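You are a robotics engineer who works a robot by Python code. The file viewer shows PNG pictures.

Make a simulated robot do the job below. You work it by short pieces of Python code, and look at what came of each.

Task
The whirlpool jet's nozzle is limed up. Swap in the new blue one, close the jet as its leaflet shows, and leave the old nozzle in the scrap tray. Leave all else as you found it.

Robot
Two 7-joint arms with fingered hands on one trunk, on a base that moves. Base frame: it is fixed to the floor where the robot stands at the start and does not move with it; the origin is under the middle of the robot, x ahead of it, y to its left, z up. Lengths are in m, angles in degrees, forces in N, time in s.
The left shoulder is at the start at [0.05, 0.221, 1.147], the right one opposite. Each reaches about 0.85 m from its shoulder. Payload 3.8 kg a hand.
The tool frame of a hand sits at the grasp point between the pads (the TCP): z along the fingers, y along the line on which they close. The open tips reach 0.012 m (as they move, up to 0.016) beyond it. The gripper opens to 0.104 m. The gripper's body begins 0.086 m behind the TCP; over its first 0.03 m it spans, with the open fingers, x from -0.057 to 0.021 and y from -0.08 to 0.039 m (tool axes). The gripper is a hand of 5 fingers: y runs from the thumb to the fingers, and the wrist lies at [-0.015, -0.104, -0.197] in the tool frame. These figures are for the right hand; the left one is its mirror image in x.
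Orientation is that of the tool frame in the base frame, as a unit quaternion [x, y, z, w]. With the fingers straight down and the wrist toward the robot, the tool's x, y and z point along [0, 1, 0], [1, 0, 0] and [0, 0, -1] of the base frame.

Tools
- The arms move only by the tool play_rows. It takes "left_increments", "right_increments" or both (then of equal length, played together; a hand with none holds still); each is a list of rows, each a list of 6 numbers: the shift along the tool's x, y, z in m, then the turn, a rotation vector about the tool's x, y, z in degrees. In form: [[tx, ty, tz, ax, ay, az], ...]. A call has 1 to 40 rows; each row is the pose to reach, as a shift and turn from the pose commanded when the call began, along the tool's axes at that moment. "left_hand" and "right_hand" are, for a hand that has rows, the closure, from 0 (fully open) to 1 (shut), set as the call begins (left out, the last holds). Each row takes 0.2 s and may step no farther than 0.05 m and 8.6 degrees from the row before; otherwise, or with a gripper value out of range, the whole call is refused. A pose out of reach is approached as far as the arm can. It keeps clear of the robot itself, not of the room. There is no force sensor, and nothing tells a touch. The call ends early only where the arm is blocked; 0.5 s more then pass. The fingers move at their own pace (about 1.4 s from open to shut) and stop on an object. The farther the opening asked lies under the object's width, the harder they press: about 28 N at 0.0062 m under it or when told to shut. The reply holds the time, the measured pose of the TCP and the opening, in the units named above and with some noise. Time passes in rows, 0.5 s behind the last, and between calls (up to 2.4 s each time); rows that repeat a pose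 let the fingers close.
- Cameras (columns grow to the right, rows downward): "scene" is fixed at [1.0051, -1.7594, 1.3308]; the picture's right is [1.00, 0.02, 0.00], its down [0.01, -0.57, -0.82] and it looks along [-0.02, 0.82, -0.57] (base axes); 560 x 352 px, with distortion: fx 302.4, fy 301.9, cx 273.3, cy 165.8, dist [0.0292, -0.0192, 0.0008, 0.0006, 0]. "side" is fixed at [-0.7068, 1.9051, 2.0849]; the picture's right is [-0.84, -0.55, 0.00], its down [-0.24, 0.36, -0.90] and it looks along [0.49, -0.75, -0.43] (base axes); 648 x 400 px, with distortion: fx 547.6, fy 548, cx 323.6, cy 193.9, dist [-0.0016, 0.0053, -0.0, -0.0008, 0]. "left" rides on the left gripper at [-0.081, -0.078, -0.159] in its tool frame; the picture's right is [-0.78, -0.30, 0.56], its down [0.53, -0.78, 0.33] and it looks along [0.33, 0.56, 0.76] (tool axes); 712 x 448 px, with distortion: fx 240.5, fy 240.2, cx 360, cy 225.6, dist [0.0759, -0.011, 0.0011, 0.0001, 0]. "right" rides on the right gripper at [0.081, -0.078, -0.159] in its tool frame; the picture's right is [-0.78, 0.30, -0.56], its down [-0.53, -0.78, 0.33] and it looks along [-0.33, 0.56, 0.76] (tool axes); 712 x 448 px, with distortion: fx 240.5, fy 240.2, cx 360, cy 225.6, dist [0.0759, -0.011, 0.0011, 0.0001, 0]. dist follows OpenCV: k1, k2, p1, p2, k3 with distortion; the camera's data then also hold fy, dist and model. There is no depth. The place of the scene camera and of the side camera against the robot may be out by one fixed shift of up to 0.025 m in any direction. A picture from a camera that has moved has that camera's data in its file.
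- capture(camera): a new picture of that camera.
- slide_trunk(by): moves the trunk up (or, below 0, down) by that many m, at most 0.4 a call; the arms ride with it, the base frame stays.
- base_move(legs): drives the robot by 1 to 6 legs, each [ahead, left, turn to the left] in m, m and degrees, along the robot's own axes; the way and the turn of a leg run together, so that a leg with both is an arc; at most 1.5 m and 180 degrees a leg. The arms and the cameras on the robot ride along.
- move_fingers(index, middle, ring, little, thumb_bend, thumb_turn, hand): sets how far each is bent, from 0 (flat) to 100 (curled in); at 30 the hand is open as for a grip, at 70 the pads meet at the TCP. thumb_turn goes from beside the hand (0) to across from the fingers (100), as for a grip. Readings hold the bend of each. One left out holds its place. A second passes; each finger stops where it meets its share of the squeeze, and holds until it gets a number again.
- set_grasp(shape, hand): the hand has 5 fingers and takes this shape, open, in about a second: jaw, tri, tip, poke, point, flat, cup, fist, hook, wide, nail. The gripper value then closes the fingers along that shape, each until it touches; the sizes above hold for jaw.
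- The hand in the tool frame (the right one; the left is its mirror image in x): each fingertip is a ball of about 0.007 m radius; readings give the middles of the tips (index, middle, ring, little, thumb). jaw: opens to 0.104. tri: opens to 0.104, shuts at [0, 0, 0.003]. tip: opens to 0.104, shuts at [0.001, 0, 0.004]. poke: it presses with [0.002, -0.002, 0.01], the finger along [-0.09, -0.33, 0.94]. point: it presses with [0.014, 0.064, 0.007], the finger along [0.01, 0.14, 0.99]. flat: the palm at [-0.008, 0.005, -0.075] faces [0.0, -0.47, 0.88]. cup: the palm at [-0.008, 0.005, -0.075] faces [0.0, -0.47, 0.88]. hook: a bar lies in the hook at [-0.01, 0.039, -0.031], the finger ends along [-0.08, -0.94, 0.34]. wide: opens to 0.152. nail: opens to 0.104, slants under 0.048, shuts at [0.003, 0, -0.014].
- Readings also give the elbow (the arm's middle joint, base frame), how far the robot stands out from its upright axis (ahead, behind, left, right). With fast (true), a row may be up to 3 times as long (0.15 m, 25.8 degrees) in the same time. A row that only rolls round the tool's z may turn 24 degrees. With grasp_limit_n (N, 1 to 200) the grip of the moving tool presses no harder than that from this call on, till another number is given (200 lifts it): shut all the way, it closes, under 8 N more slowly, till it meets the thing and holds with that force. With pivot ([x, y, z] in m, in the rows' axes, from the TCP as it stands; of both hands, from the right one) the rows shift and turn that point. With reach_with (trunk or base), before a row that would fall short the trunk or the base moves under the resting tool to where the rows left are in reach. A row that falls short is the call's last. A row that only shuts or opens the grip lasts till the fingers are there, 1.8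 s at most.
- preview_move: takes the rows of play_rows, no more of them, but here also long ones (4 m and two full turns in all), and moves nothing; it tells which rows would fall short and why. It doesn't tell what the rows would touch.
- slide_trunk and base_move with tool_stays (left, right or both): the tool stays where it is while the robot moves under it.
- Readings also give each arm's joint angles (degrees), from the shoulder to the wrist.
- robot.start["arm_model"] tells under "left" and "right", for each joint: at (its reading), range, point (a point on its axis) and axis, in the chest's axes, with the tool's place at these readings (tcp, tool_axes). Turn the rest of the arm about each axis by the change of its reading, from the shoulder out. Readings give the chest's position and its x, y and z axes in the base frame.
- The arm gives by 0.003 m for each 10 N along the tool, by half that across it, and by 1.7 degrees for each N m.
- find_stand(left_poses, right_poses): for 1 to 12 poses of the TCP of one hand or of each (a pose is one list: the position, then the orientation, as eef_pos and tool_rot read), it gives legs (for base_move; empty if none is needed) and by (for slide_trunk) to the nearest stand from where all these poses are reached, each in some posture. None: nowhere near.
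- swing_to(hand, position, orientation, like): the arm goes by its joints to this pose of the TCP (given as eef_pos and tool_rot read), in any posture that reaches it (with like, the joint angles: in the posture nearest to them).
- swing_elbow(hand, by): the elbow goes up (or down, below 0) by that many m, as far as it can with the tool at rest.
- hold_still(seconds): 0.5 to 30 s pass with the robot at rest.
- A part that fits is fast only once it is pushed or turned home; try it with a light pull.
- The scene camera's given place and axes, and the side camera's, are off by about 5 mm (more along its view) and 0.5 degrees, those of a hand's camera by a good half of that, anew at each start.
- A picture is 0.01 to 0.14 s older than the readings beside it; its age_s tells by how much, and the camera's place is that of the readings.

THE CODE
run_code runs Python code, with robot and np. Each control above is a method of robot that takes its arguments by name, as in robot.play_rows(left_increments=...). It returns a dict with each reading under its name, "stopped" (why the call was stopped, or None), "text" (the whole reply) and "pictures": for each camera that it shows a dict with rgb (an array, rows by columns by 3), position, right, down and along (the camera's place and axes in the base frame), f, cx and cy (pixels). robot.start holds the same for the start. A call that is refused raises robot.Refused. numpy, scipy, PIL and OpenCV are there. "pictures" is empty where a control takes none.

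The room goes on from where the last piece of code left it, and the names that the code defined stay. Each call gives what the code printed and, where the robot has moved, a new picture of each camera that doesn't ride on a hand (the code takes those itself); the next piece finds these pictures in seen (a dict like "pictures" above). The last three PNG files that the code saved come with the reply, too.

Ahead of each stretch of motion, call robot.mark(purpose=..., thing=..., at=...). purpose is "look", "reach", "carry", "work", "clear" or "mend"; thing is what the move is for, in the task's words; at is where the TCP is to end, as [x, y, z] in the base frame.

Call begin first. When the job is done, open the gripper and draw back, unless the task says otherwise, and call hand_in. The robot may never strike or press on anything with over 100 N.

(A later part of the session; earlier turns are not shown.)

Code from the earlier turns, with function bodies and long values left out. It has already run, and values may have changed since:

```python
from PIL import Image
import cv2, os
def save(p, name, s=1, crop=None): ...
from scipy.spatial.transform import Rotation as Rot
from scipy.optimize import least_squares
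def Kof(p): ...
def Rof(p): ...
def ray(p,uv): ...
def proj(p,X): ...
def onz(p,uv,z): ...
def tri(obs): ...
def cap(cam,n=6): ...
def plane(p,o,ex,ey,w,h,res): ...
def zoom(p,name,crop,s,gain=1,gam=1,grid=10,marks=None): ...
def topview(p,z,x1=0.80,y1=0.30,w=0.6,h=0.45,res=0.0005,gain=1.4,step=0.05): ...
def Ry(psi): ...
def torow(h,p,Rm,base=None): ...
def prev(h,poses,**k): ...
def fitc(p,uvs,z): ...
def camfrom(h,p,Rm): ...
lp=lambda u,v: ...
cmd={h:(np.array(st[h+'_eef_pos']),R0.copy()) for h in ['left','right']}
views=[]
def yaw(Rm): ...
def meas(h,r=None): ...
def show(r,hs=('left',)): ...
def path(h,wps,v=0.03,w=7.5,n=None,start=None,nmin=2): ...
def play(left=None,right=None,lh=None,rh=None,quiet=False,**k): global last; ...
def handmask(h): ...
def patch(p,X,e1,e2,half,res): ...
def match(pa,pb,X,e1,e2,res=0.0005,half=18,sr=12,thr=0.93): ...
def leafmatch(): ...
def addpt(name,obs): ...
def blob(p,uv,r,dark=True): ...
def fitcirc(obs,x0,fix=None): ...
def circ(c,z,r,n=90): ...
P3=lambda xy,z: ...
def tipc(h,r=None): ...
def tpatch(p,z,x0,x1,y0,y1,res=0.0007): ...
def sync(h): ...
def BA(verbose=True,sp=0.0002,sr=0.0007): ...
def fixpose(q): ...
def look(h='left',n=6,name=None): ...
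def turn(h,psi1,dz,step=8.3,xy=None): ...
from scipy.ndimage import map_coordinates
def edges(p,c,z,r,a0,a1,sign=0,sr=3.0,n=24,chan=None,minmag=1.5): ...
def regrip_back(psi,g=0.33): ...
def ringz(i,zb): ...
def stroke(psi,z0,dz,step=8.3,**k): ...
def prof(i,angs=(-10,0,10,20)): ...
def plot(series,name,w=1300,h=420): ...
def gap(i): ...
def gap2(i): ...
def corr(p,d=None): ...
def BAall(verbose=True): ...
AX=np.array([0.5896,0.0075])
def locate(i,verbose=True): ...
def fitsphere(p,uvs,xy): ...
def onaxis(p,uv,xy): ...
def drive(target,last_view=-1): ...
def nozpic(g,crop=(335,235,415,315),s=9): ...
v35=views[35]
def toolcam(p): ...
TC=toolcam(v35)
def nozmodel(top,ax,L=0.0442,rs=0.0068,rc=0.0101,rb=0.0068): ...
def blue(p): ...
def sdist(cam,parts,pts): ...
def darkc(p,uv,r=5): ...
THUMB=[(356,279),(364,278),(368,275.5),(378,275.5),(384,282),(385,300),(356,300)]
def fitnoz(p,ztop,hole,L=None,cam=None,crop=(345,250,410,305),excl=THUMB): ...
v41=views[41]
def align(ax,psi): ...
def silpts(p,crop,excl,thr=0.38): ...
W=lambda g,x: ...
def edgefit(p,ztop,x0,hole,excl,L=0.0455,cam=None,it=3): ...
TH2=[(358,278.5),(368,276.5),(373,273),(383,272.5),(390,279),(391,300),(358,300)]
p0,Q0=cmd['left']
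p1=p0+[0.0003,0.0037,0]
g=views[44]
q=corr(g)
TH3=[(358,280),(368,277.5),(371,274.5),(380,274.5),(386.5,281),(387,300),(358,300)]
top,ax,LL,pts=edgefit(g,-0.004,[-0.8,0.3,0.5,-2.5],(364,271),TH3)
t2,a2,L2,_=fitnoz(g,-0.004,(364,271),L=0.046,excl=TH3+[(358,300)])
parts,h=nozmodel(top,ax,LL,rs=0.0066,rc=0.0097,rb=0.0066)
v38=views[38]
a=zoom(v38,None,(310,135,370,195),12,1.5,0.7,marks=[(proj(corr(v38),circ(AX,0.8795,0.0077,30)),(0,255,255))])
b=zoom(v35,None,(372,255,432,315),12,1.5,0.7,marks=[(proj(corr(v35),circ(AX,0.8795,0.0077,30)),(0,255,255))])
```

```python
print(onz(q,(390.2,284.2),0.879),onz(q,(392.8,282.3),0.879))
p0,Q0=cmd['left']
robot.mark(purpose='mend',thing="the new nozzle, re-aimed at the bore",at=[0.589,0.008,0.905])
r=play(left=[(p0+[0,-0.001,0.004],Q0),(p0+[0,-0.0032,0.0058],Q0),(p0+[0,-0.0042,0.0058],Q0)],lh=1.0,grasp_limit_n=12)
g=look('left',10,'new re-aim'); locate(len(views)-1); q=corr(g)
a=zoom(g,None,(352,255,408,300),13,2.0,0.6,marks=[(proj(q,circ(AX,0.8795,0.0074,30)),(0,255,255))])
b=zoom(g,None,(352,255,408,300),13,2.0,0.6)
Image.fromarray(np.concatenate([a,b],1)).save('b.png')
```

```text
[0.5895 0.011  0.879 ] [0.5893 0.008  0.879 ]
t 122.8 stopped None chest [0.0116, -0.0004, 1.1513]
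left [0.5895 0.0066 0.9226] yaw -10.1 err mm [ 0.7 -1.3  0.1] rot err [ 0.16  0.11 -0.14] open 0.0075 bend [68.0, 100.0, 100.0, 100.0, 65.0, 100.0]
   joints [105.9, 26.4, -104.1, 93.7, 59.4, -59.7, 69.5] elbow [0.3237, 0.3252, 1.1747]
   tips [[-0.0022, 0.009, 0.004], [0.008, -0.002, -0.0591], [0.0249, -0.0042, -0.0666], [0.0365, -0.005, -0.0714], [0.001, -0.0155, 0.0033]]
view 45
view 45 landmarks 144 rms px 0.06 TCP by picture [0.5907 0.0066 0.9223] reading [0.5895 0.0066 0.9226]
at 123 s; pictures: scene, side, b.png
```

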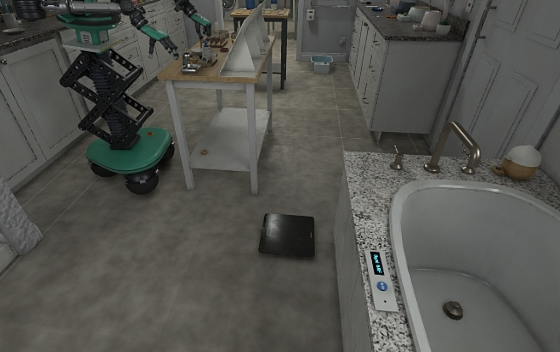

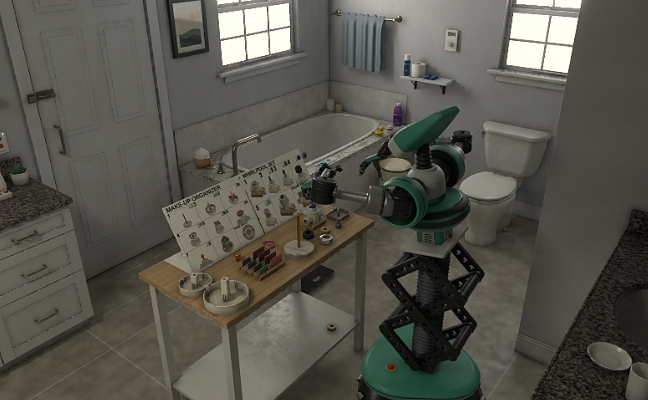

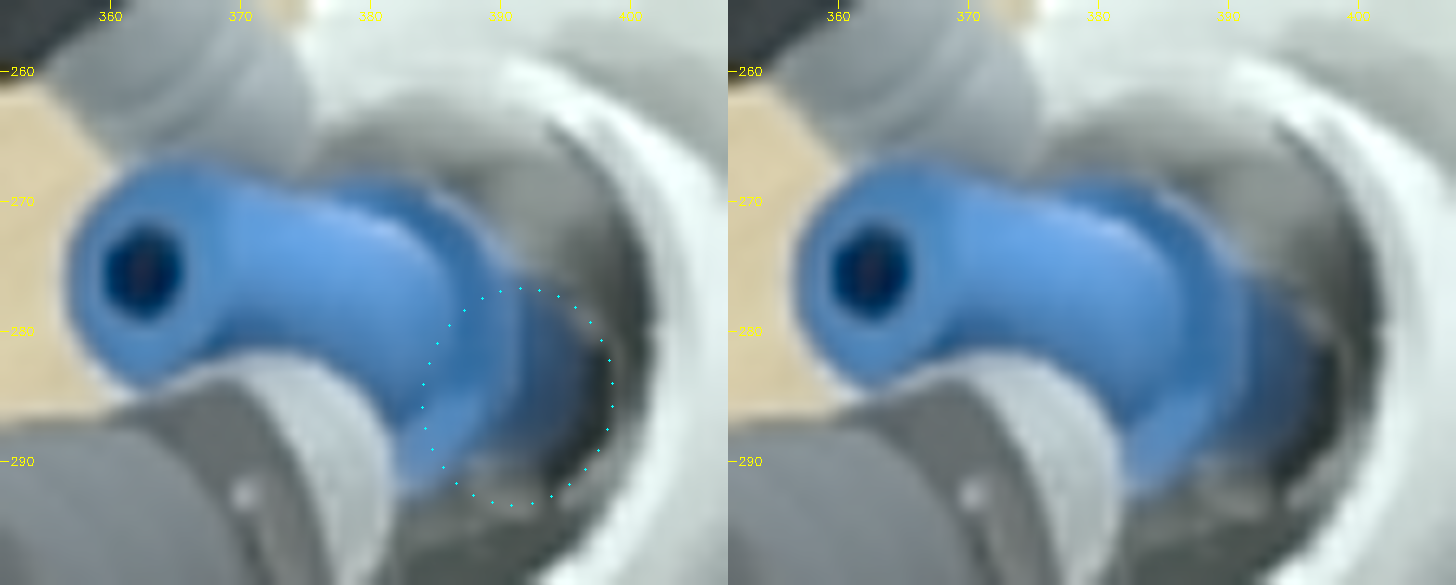

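```python
TH4=[(358,284),(366,283),(369,280.5),(378,280.5),(383,288),(384,305),(358,305)]
t2,a2,L2,pts=fitnoz(g,-0.004,(362.5,275.5),L=0.046,excl=TH4); print('top',W(g,t2),'foot',W(g,t2+a2*L2))
for z in (0.880,0.8815): print(onz(q,(389.5,282.7),z),onz(q,(362.5,275.5),z+0.0455))
parts,h=nozmodel(t2,a2,L2,rs=0.0066,rc=0.0097,rb=0.0066)
a=zoom(g,None,(374,262,404,298),22,2.0,0.6,marks=[(proj(TC,np.concatenate(parts)),(255,255,0)),(proj(q,circ(AX,0.8795,0.0074,30)),(0,255,255))])
b=zoom(g,None,(374,262,404,298),22,2.0,0.6,marks=[(proj(q,circ(AX,0.881,0.0066,30)),(255,0,0))])
Image.fromarray(np.concatenate([a,b],1)).save('b.png')
```

```text
top [ 0.  -3.1 -4. ] tilt deg [1.8 2.6] L 46.0 foot [ 1.5 -1.  41.9] bias -0.17 rms 0.6
top [0.5876 0.0072 0.9262] foot [0.5916 0.0074 0.8804]
[0.5921 0.0076 0.88  ] [0.5889 0.0089 0.9255]
[0.5913 0.0072 0.8815] [0.588  0.0083 0.927 ]
at 123 s; pictures: b.png
```

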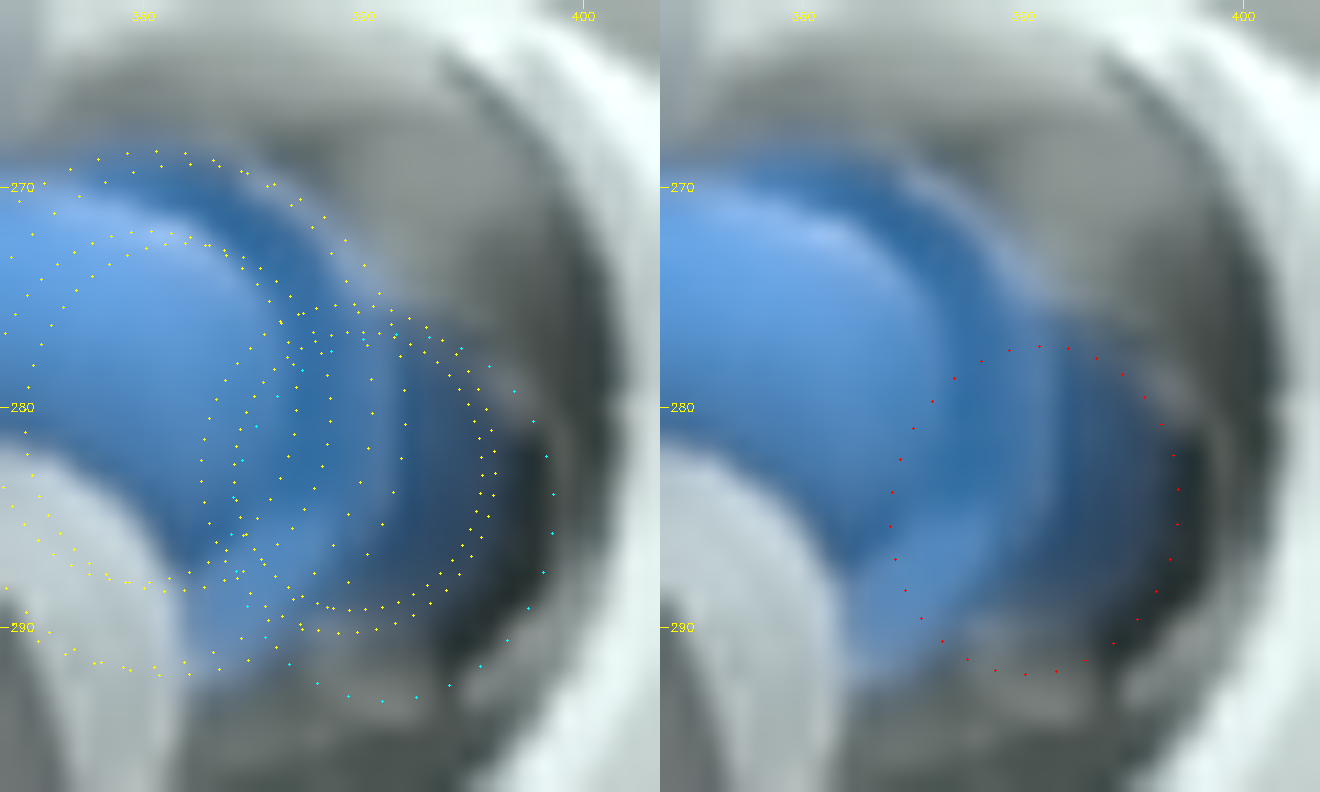

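```python
def correct(g,topw,footw,foot_to,frac=1.0):
    d=footw-topw; d/=np.linalg.norm(d); v=np.cross(d,[0,0,-1.]); Rc=Rot.from_rotvec(frac*v/np.linalg.norm(v)*np.arcsin(np.linalg.norm(v))).as_matrix()
    tcp_new=np.array(foot_to)-Rc@(footw-g['tcp_v'])
    print('turn',np.degrees(Rot.from_matrix(Rc).as_rotvec()).round(1),'shift',((tcp_new-g['tcp_v'])*1000).round(1))
    return cmd['left'][0]+tcp_new-g['tcp_v'],Rc@cmd['left'][1]
pn,Qn=correct(g,np.array([0.588,0.0078,0.9262]),np.array([0.5916,0.0074,0.8804]),P3(AX,0.8808),0.9)
r=play(left=path('left',[(pn,Qn)],n=2))
g=look('left',10,'new re-aim 2'); locate(len(views)-1); q=corr(g)
t2,a2,L2,pts=fitnoz(g,-0.004,(362.5,275.5),L=0.046,excl=TH4); print('top',W(g,t2),'foot',W(g,t2+a2*L2),darkc(g,(362.5,275.5)))
parts,h=nozmodel(t2,a2,L2,rs=0.0066,rc=0.0097,rb=0.0066)
a=zoom(g,None,(352,255,408,300),13,2.0,0.6,marks=[(proj(TC,np.concatenate(parts)),(255,255,0))])
b=zoom(g,None,(352,255,408,300),13,2.0,0.6,marks=[(proj(q,circ(AX,0.881,0.0066,30)),(255,0,0))])
Image.fromarray(np.concatenate([a,b],1)).save('b.png')
```

```text
turn [0.4 4.  0. ] shift [ 1.  -0.2  0.3]
t 123.7 stopped None chest [0.0116, -0.0005, 1.1513]
left [0.5894 0.0071 0.9229] yaw -10.1 err mm [-0.3 -0.6  0.1] rot err [ 0.06  0.1  -0.1 ] open 0.0069 bend [66.0, 100.0, 100.0, 100.0, 66.0, 100.0]
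   joints [105.7, 25.2, -102.9, 90.2, 65.3, -60.9, 64.7] elbow [0.3256, 0.3187, 1.1751]
   tips [[-0.0006, 0.0097, 0.0039], [0.008, -0.0021, -0.0582], [0.0249, -0.0042, -0.0666], [0.0365, -0.005, -0.0714], [-0.0005, -0.0139, 0.0034]]
view 46
view 46 landmarks 144 rms px 0.06 TCP by picture [0.5906 0.0071 0.9228] reading [0.5894 0.0071 0.9229]
top [-0.4 -1.1 -4. ] tilt deg [-1.5  1.2] L 46.0 foot [-1.5 -0.1 42. ] bias 0.85 rms 2.08
top [0.5897 0.007  0.9268] foot [0.5889 0.0052 0.8808] [363.4492 274.2534]
at 124 s; pictures: scene, side, b.png
```

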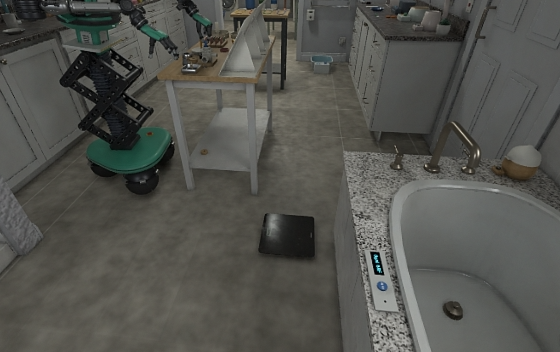

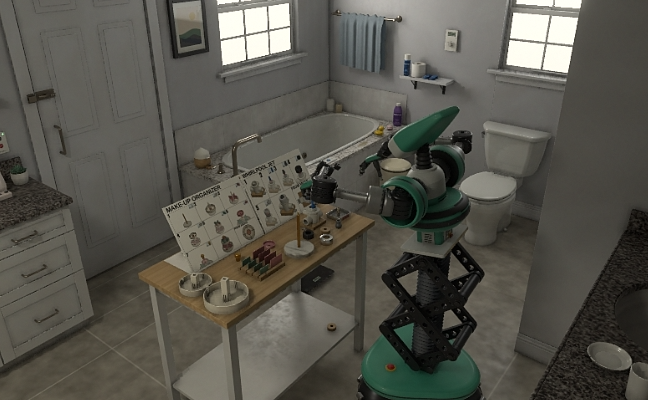

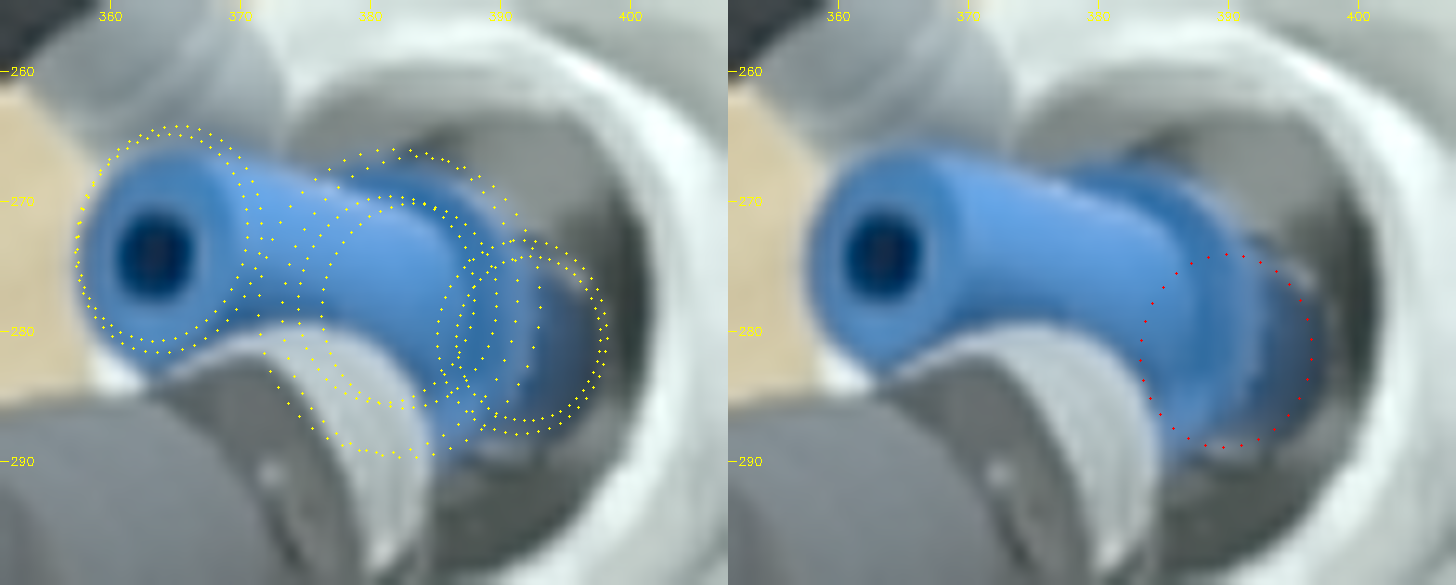

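```python
p0,Q0=cmd['left']; p1=p0+[0.0001,0.0005,0]
robot.mark(purpose='carry',thing="the new blue nozzle, into the jet",at=[0.59,0.008,0.905])
r=play(left=[(p1+[0,0,-d],Q0) for d in (0.001,0.003,0.0055,0.008)])
g=look('left',10,'new in 2'); locate(len(views)-1); q=corr(g)
print('top',onaxis(g,darkc(g,(363.4,274.2)),AX),darkc(g,(363.4,274.2)))
zoom(g,'b.png',(345,245,425,310),15,1.7,0.7,marks=[(proj(q,circ(AX,0.894,0.0175,50)),(0,255,0))])
```

```text
t 125.0 stopped None chest [0.0118, 0.0, 1.15]
left [0.5926 0.0078 0.9193] yaw -10.0 err mm [ 2.8 -0.4  4.5] rot err [-0.06 -0.3  -0.01] open 0.0078 bend [67.0, 100.0, 100.0, 100.0, 66.0, 100.0]
   joints [105.1, 25.3, -103.0, 90.0, 64.5, -60.4, 65.0] elbow [0.3266, 0.3203, 1.1738]
   tips [[-0.0041, 0.0106, 0.0059], [0.008, -0.0021, -0.0582], [0.0249, -0.0042, -0.0666], [0.0365, -0.005, -0.0714], [-0.0001, -0.0132, 0.0026]]
view 47
view 47 landmarks 143 rms px 0.06 TCP by picture [0.5918 0.0075 0.919 ] reading [0.5926 0.0078 0.9193]
top (array([0.5905, 0.0063, 0.9261]), np.float64(0.0015298159217287854)) [363.034  271.3623]
at 125 s; pictures: scene, side, b.png
```

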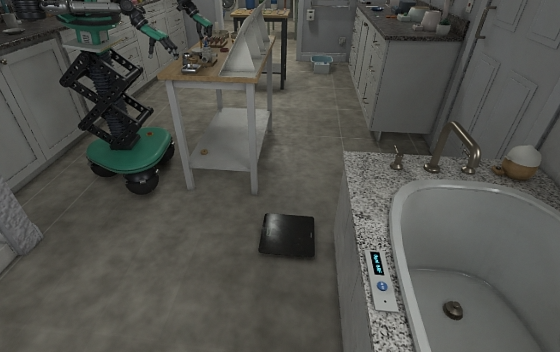

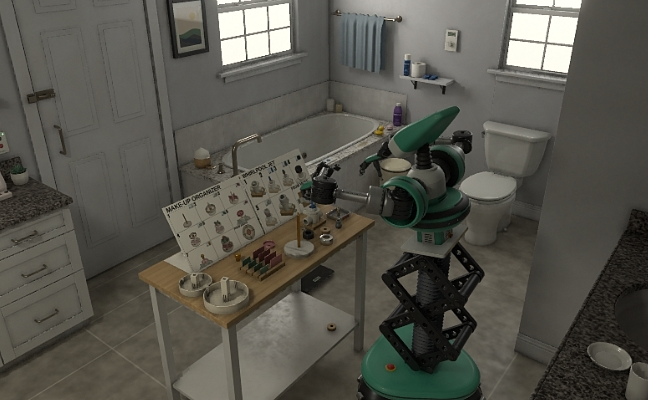

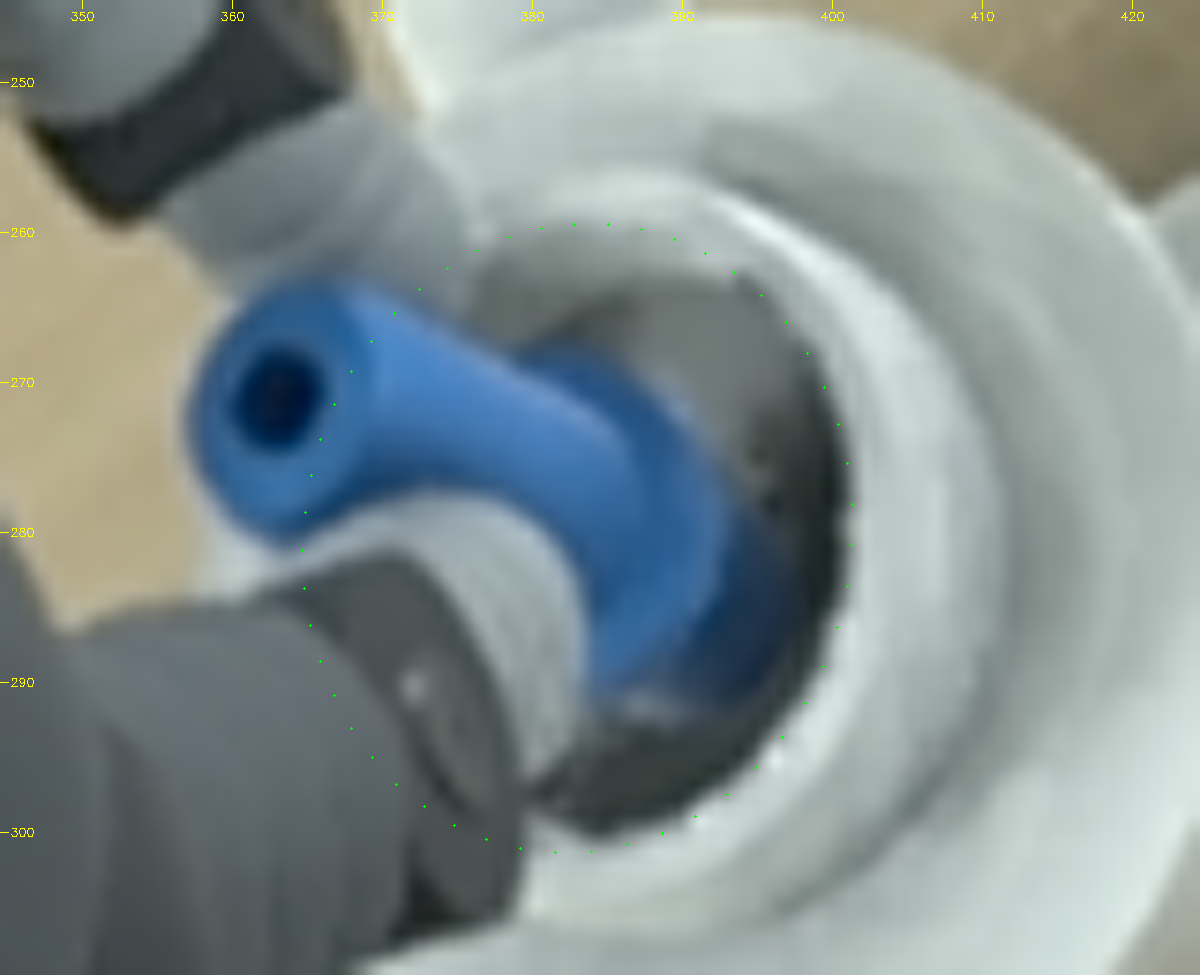

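```python
g=views[47]; q=corr(g)
print('bore px',proj(q,P3(AX,0.8795)))
ims=[]
for i in (44,45,46,47):
    p=views[i]; a=plane(corr(p),[AX[0]+0.016,AX[1]+0.016,0.8795],[0,-1,0],[-1,0,0],0.032,0.032,0.00005)
    a=np.ascontiguousarray((255*np.clip(a/255*2.4,0,1)**0.6).astype(np.uint8))
    for t in np.linspace(0,2*np.pi,36,endpoint=False): cv2.circle(a,(int(320+148*np.cos(t)),int(320+148*np.sin(t))),2,(255,0,0),-1)
    ims.append(a)
Image.fromarray(np.concatenate([np.concatenate(ims[:2],1),np.concatenate(ims[2:],1)],0)).save('b.png')
ims=[]
for i in (35,38,42,41):
    p=views[i]; a=plane(corr(p),[AX[0]+0.016,AX[1]+0.016,0.8795],[0,-1,0],[-1,0,0],0.032,0.032,0.00005)
    a=np.ascontiguousarray((255*np.clip(a/255*1.8,0,1)**0.7).astype(np.uint8))
    for t in np.linspace(0,2*np.pi,36,endpoint=False): cv2.circle(a,(int(320+148*np.cos(t)),int(320+148*np.sin(t))),2,(255,0,0),-1)
    ims.append(a)
Image.fromarray(np.concatenate([np.concatenate(ims[:2],1),np.concatenate(ims[2:],1)],0)).save('a.png')
```

```text
bore px [[389.658  282.1115]]
at 125 s; pictures: b.png, a.png
```

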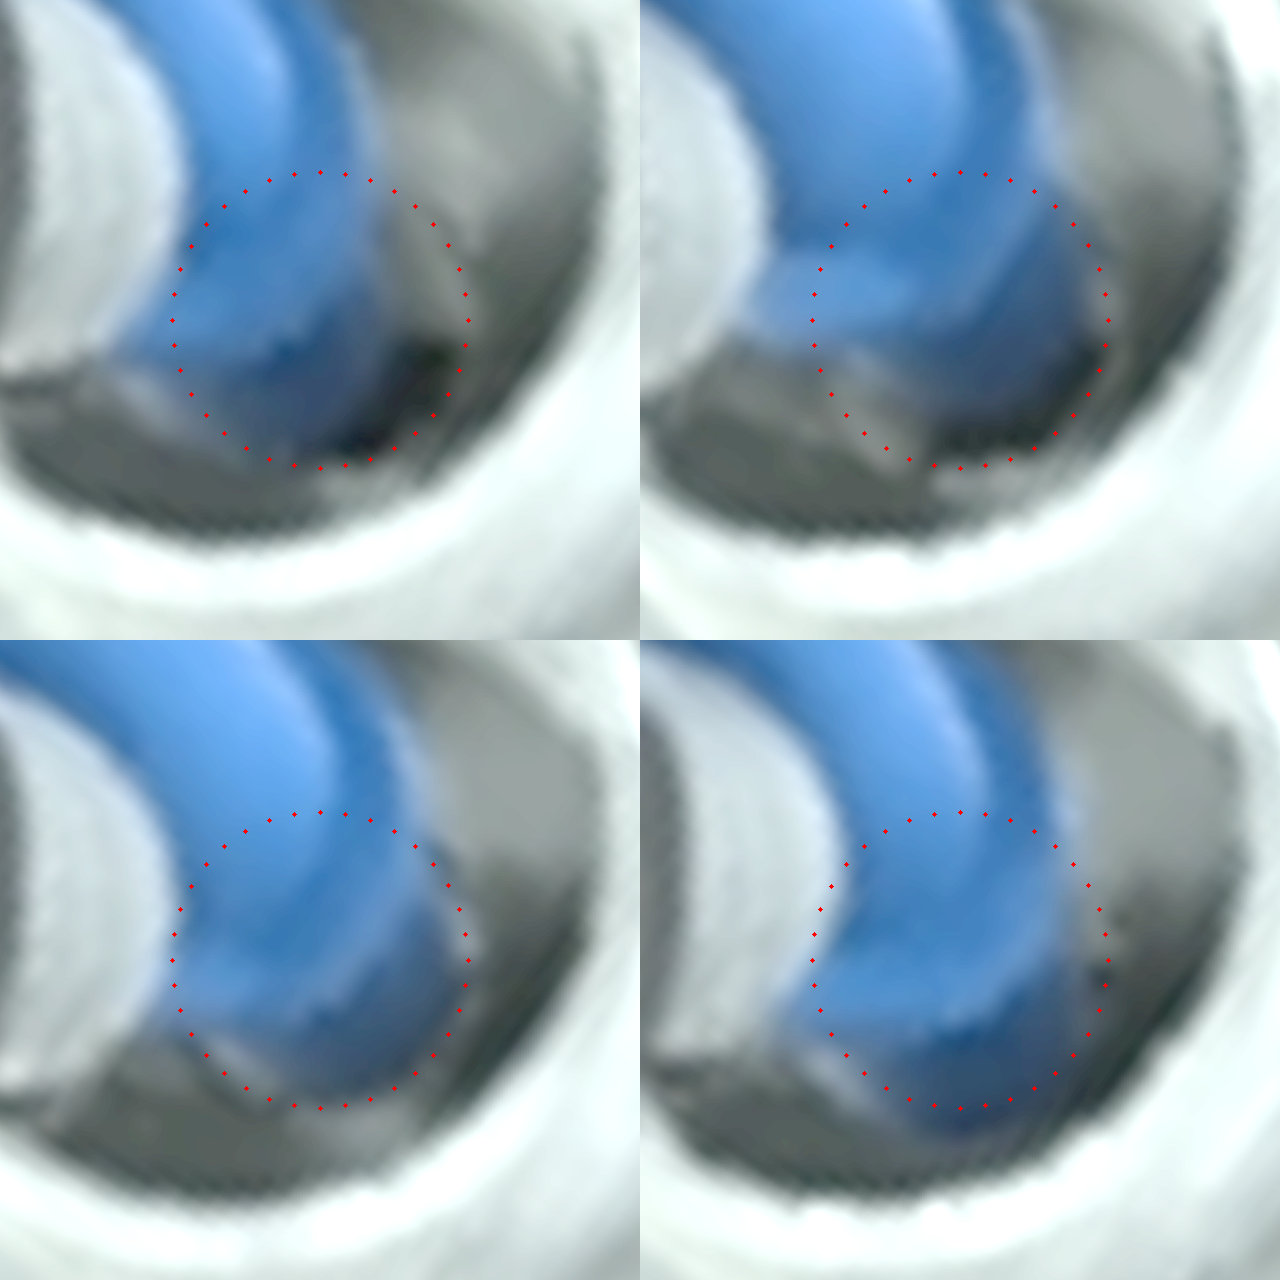

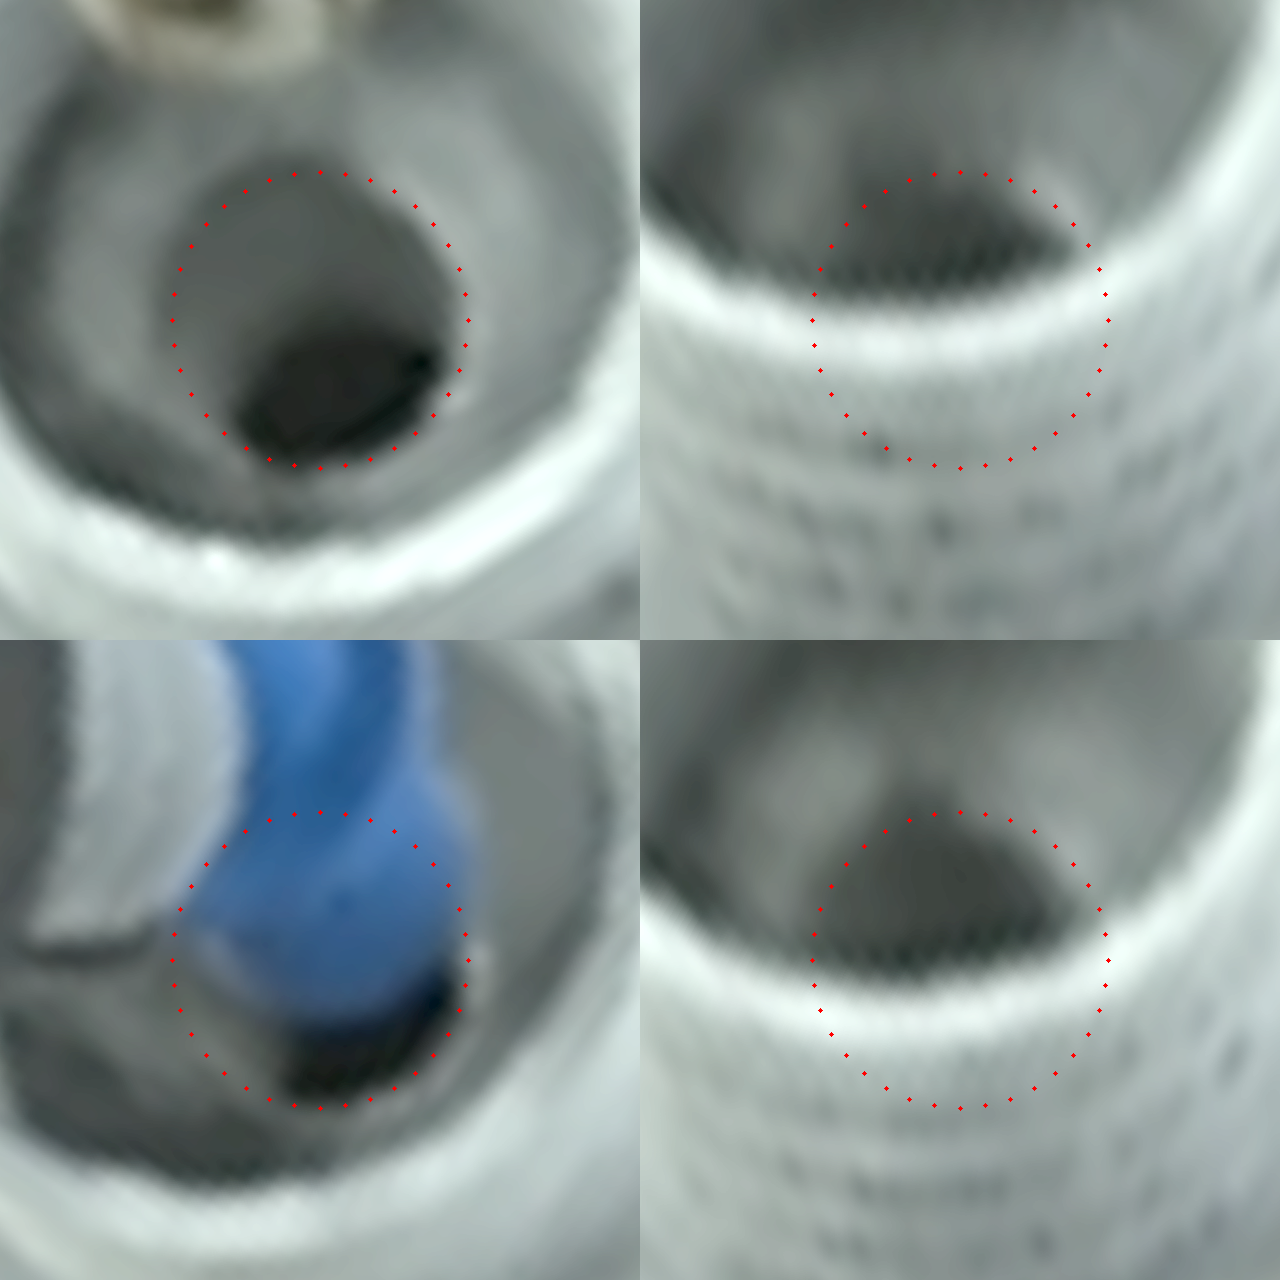

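```python
def boreview(i,gain=2.4):
    p=views[i]; a=plane(corr(p),[AX[0]+0.016,AX[1]+0.016,0.8795],[0,-1,0],[-1,0,0],0.032,0.032,0.00005)
    a=np.ascontiguousarray((255*np.clip(a/255*gain,0,1)**0.6).astype(np.uint8))
    for t in np.linspace(0,2*np.pi,36,endpoint=False): cv2.circle(a,(int(313+146*np.cos(t)),int(317+146*np.sin(t))),2,(255,0,0),-1)
    return a
p0,Q0=cmd['left']; RY=lambda a: Rot.from_euler('y',a,degrees=True).as_matrix()
robot.mark(purpose='work',thing="ease the new nozzle's foot into the bore",at=[0.591,0.0087,0.918])
r=play(left=[(p0+[0,0.0002,0.0025],Q0),(p0+[0.0006,0.0005,0.0036],RY(-0.8)@Q0),(p0+[0.0012,0.0005,0.0036],RY(-1.6)@Q0)])
g=look('left',10,'new slide'); locate(len(views)-1); q=corr(g)
hp=darkc(g,(363.2,273)); print('top',onaxis(g,hp,AX),hp)
Image.fromarray(np.concatenate([boreview(-1),zoom(g,None,(350,250,414,314),10,1.8,0.65)],1)).save('b.png')
```

```text
t 126.0 stopped None chest [0.0123, 0.0001, 1.1499]
left [0.5918 0.0083 0.917 ] yaw -10.0 err mm [ 0.8 -0.4 -1.4] rot err [ 0.01  0.16 -0.  ] open 0.0082 bend [67.0, 100.0, 100.0, 100.0, 65.0, 100.0]
   joints [105.1, 25.8, -103.3, 91.3, 62.4, -60.2, 66.6] elbow [0.3233, 0.3242, 1.1719]
   tips [[-0.001, 0.0099, 0.004], [0.0079, -0.0013, -0.0594], [0.0249, -0.0042, -0.0666], [0.0365, -0.005, -0.0714], [-0.0043, -0.0144, 0.0025]]
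view 48
view 48 landmarks 144 rms px 0.06 TCP by picture [0.5918 0.0086 0.9175] reading [0.5918 0.0083 0.917 ]
top (array([0.5893, 0.0079, 0.9218]), np.float64(0.0005075868765874681)) [365.0761 273.6668]
at 126 s; pictures: scene, side, b.png
```

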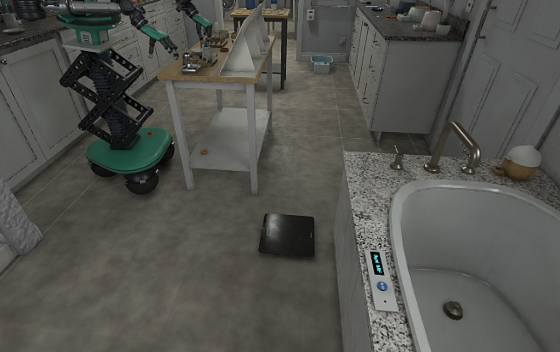

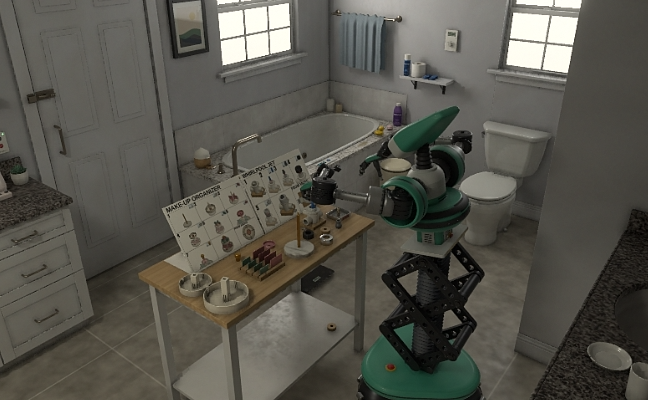

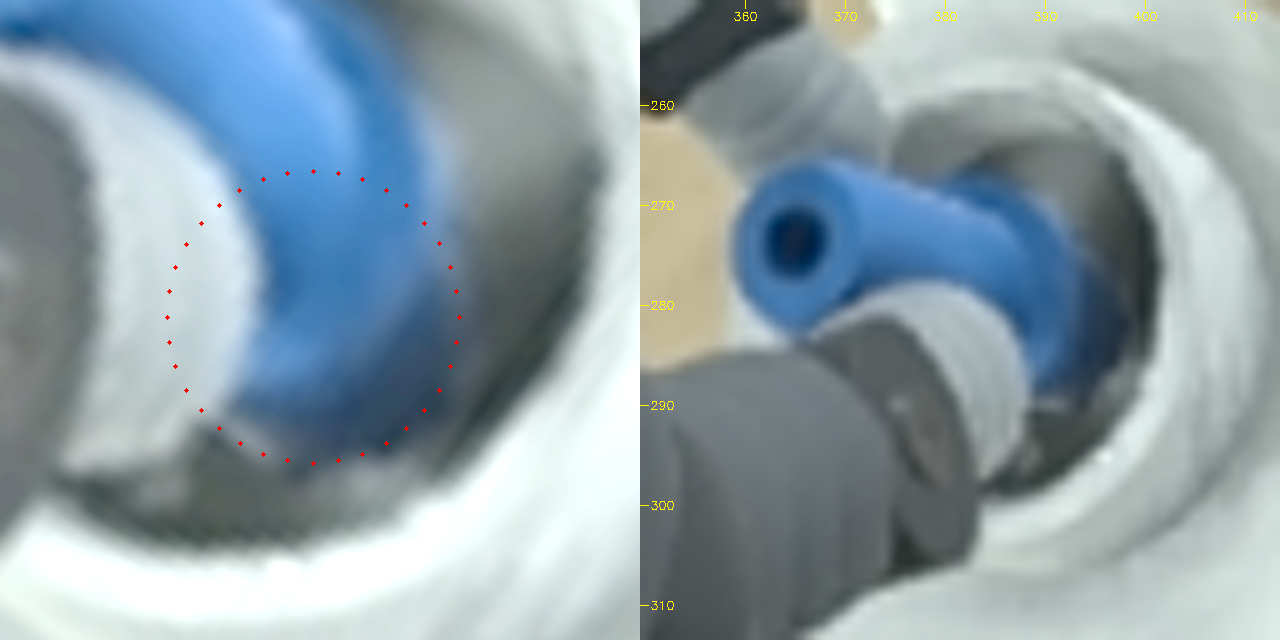

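```python
p0,Q0=cmd['left']
robot.mark(purpose='work',thing="push the new nozzle home in the jet",at=[0.591,0.0087,0.903])
r=play(left=[(p0+[0,0,-d],Q0) for d in (0.0025,0.0055,0.0085,0.0115,0.014,0.0155)])
g=look('left',10,'new seat'); locate(len(views)-1); q=corr(g)
hp=darkc(g,(364.5,273.3)); print('top',onaxis(g,hp,AX),hp)
zoom(g,'b.png',(345,245,425,310),15,1.7,0.7,marks=[(proj(q,circ(AX,0.894,0.0175,50)),(0,255,0)),(proj(q,circ(AX,0.9086,0.0065,24)),(255,0,0))])
```

```text
t 127.7 stopped None chest [0.0118, -0.0001, 1.1505]
left [0.5916 0.0076 0.9045] yaw -10.0 err mm [ 0.6 -1.1  1.6] rot err [-0.08  0.08 -0.  ] open 0.0078 bend [67.0, 100.0, 100.0, 100.0, 66.0, 100.0]
   joints [104.4, 25.3, -104.8, 90.9, 61.3, -58.7, 67.8] elbow [0.3279, 0.3178, 1.1698]
   tips [[-0.001, 0.0099, 0.004], [0.0078, -0.0022, -0.0586], [0.0248, -0.0042, -0.0653], [0.0364, -0.0058, -0.0693], [0.0002, -0.0135, 0.0032]]
view 49
view 49 landmarks 140 rms px 0.07 TCP by picture [0.5916 0.0076 0.9044] reading [0.5916 0.0076 0.9045]
top (array([0.5894, 0.0077, 0.91  ]), np.float64(0.00027427539008197116)) [363.141  273.6745]
at 128 s; pictures: scene, side, b.png
```

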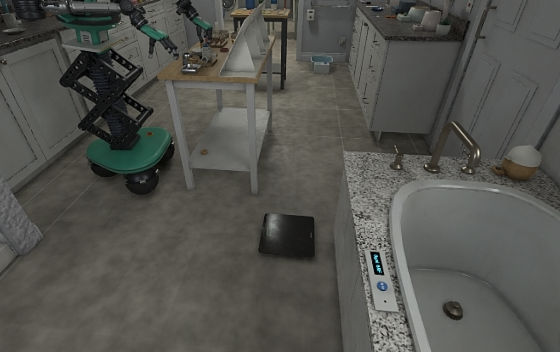

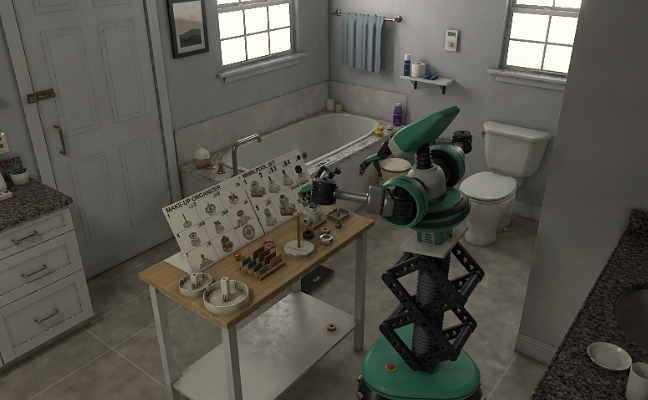

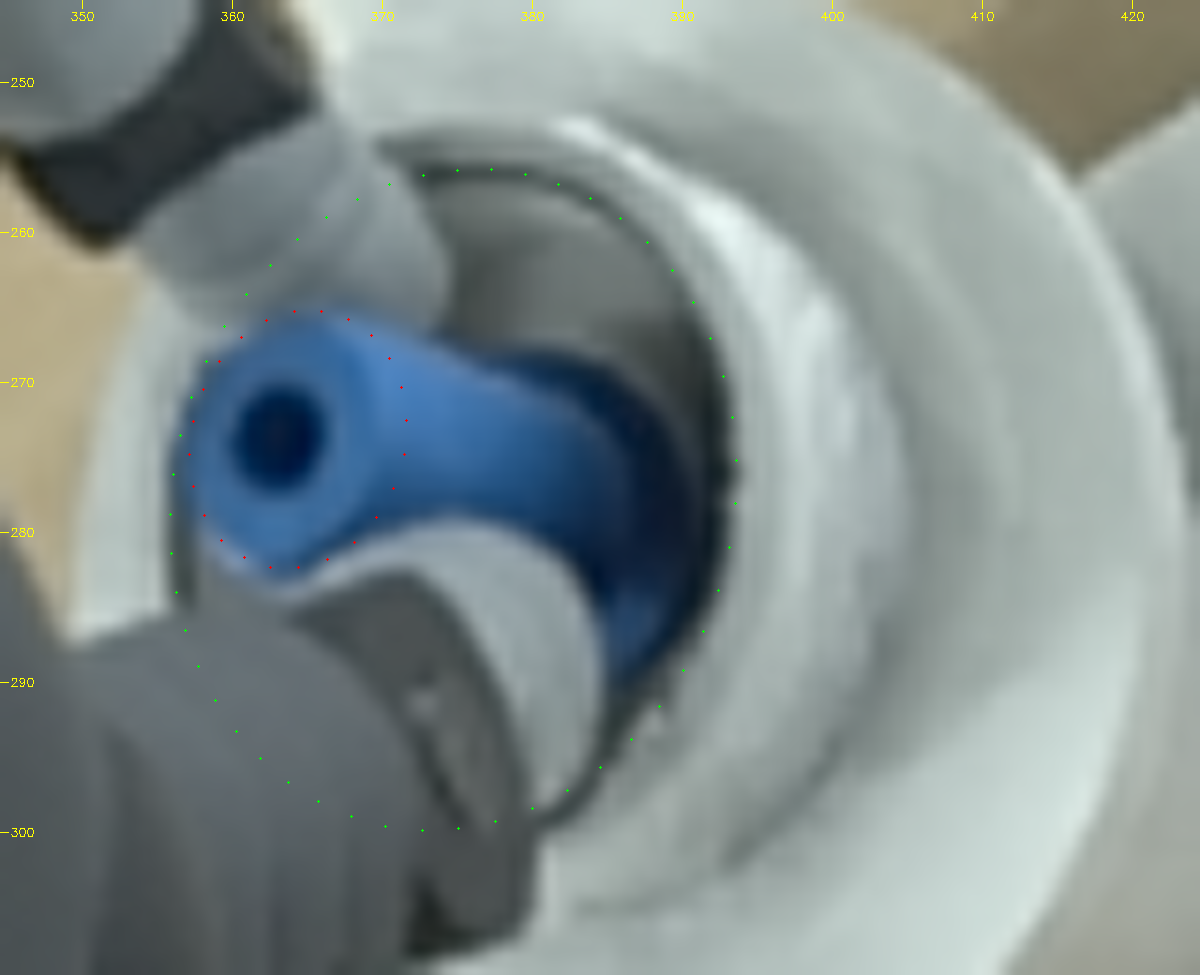

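```python
p0,Q0=cmd['left']
r=play(left=[(p0+[-0.0003,0,-d],Q0) for d in (0.0015,0.003,0.003)])
g=look('left',10,'new press'); locate(len(views)-1); q=corr(g)
hp=darkc(g,(363,273.3)); print('top',onaxis(g,hp,AX),hp)
zoom(g,'b.png',(345,245,425,310),15,1.7,0.7,marks=[(proj(q,circ(AX,0.894,0.0175,50)),(0,255,0)),(proj(q,circ(AX,0.9086,0.0065,24)),(255,0,0))])
```

```text
t 128.4 stopped None chest [0.0116, -0.0002, 1.151]
left [0.5906 0.0081 0.9033] yaw -10.0 err mm [-0.1 -0.6  3.4] rot err [-0.17  0.01  0.  ] open 0.0086 bend [67.0, 100.0, 100.0, 100.0, 65.0, 100.0]
   joints [104.2, 25.3, -104.8, 91.0, 60.9, -58.6, 68.1] elbow [0.3279, 0.3178, 1.1698]
   tips [[-0.001, 0.0099, 0.004], [0.0082, -0.0021, -0.0591], [0.0248, -0.0042, -0.0653], [0.0374, -0.0047, -0.0714], [-0.001, -0.0125, 0.0022]]
view 50
view 50 landmarks 140 rms px 0.07 TCP by picture [0.5913 0.0076 0.9034] reading [0.5906 0.0081 0.9033]
top (array([0.5894, 0.0078, 0.9095]), np.float64(0.000365139944923342)) [362.5862 273.2559]
at 128 s; pictures: scene, side, b.png
```

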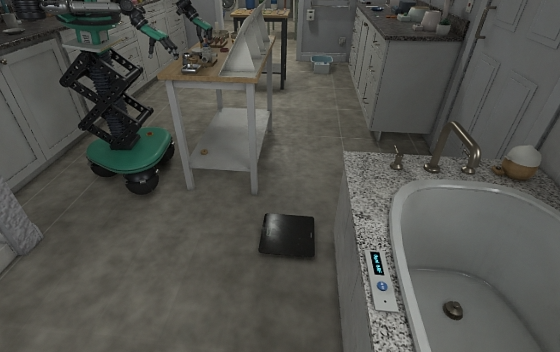

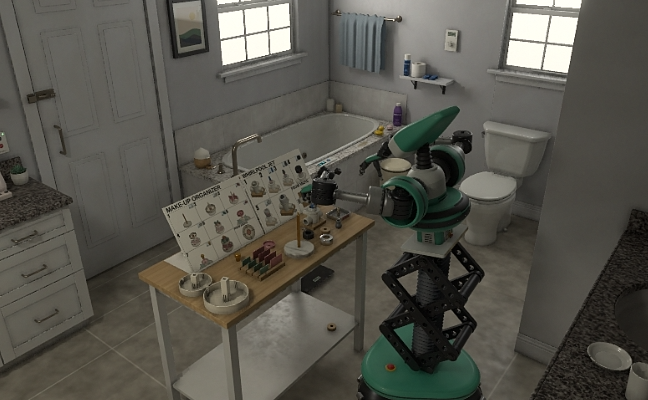

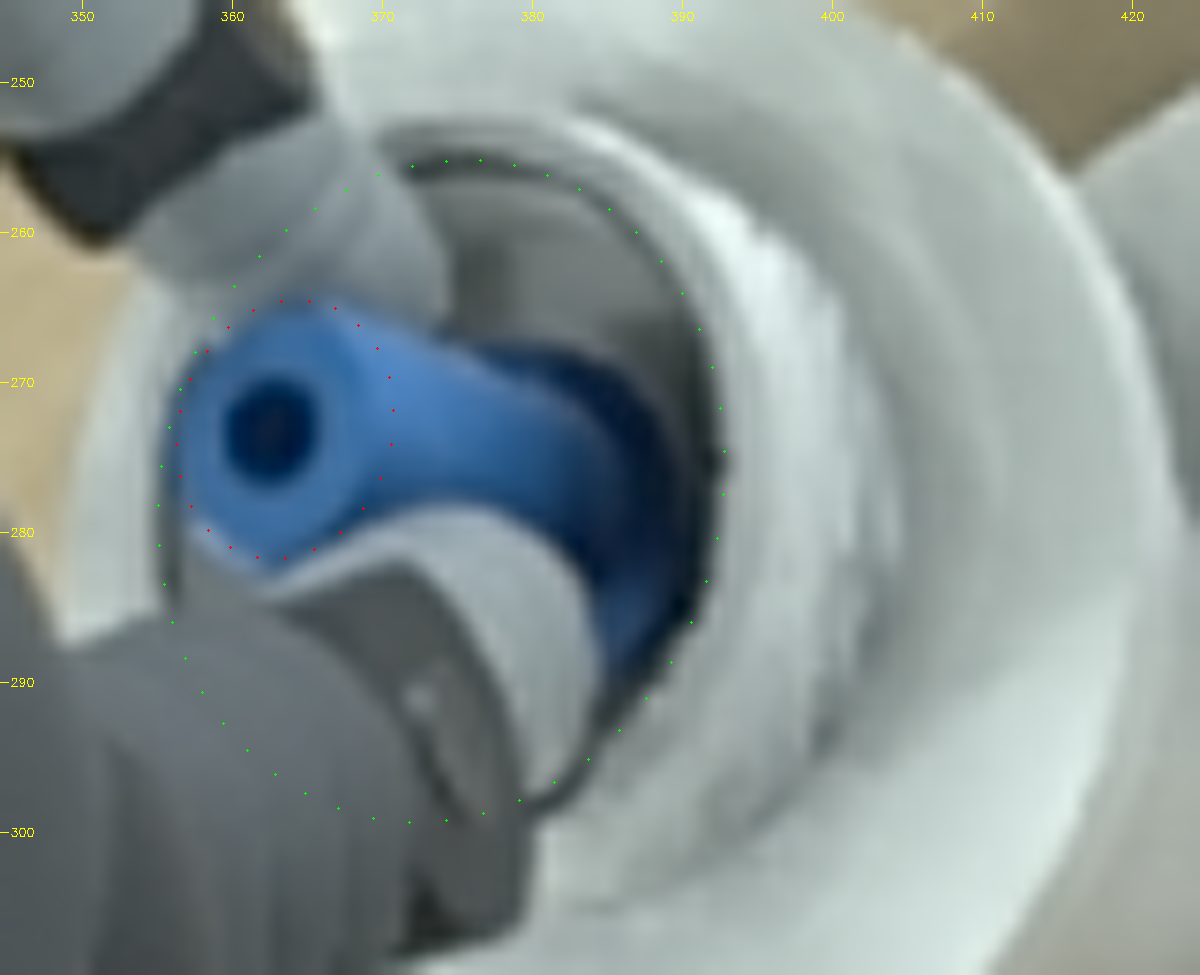

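```python
p0,Q0=cmd['left']
robot.mark(purpose='clear',thing="the new nozzle in the jet",at=[0.59,0.008,0.925])
r=play(left=[(p0+[0,0,d],Q0) for d in (0.003,0.005,0.007,0.011,0.018,0.024)],lh=0.68)
g=look('left',12,'new released'); locate(len(views)-1); q=corr(g)
u=proj(q,P3(AX,0.9086))[0]; hp=darkc(g,u); hp=darkc(g,hp); print('top',onaxis(g,hp,AX),hp,u)
for i in (27,28,30,31,32):
    p=views[i]; u=proj(corr(p),P3(AX,0.9086))[0]; print(i,onaxis(p,darkc(p,u,4),AX))
zoom(g,'b.png',(345,245,425,310),15,1.7,0.7,marks=[(proj(q,circ(AX,0.894,0.0175,50)),(0,255,0)),(proj(q,circ(AX,0.9086,0.0065,24)),(255,0,0)),(proj(q,circ(AX,0.8824,0.0099,30)),(255,255,0))])
```

```text
t 130.1 stopped None chest [0.0121, -0.0001, 1.1509]
left [0.5915 0.0075 0.9243] yaw -10.0 err mm [ 0.8 -1.2  0.4] rot err [-0.08  0.08 -0.  ] open 0.0335 bend [56.0, 93.0, 96.0, 97.0, 57.0, 100.0]
   joints [105.7, 25.7, -103.2, 91.3, 63.1, -60.5, 66.3] elbow [0.3248, 0.3192, 1.1759]
   tips [[-0.0003, 0.0242, 0.0039], [0.0091, -0.0039, -0.0479], [0.0249, -0.0057, -0.0557], [0.0367, -0.0066, -0.0635], [0.0002, -0.0255, 0.0029]]
view 51
view 51 landmarks 143 rms px 0.06 TCP by picture [0.5918 0.0078 0.9239] reading [0.5915 0.0075 0.9243]
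top (array([0.5897, 0.0074, 0.9092]), np.float64(0.0001431420882198888)) [376.9164 277.7833] [377.192  278.0689]
27 (array([0.5896, 0.0076, 0.9083]), np.float64(6.611976941845008e-05))
28 (array([0.5895, 0.0077, 0.9085]), np.float64(0.00022622545054128335))
30 (array([0.5896, 0.0074, 0.9086]), np.float64(9.677400854527573e-05))
31 (array([0.5895, 0.0077, 0.9086]), np.float64(0.00025275486532345894))
32 (array([0.5895, 0.0077, 0.9086]), np.float64(0.00023447613995462613))
at 130 s; pictures: scene, side, b.png
```

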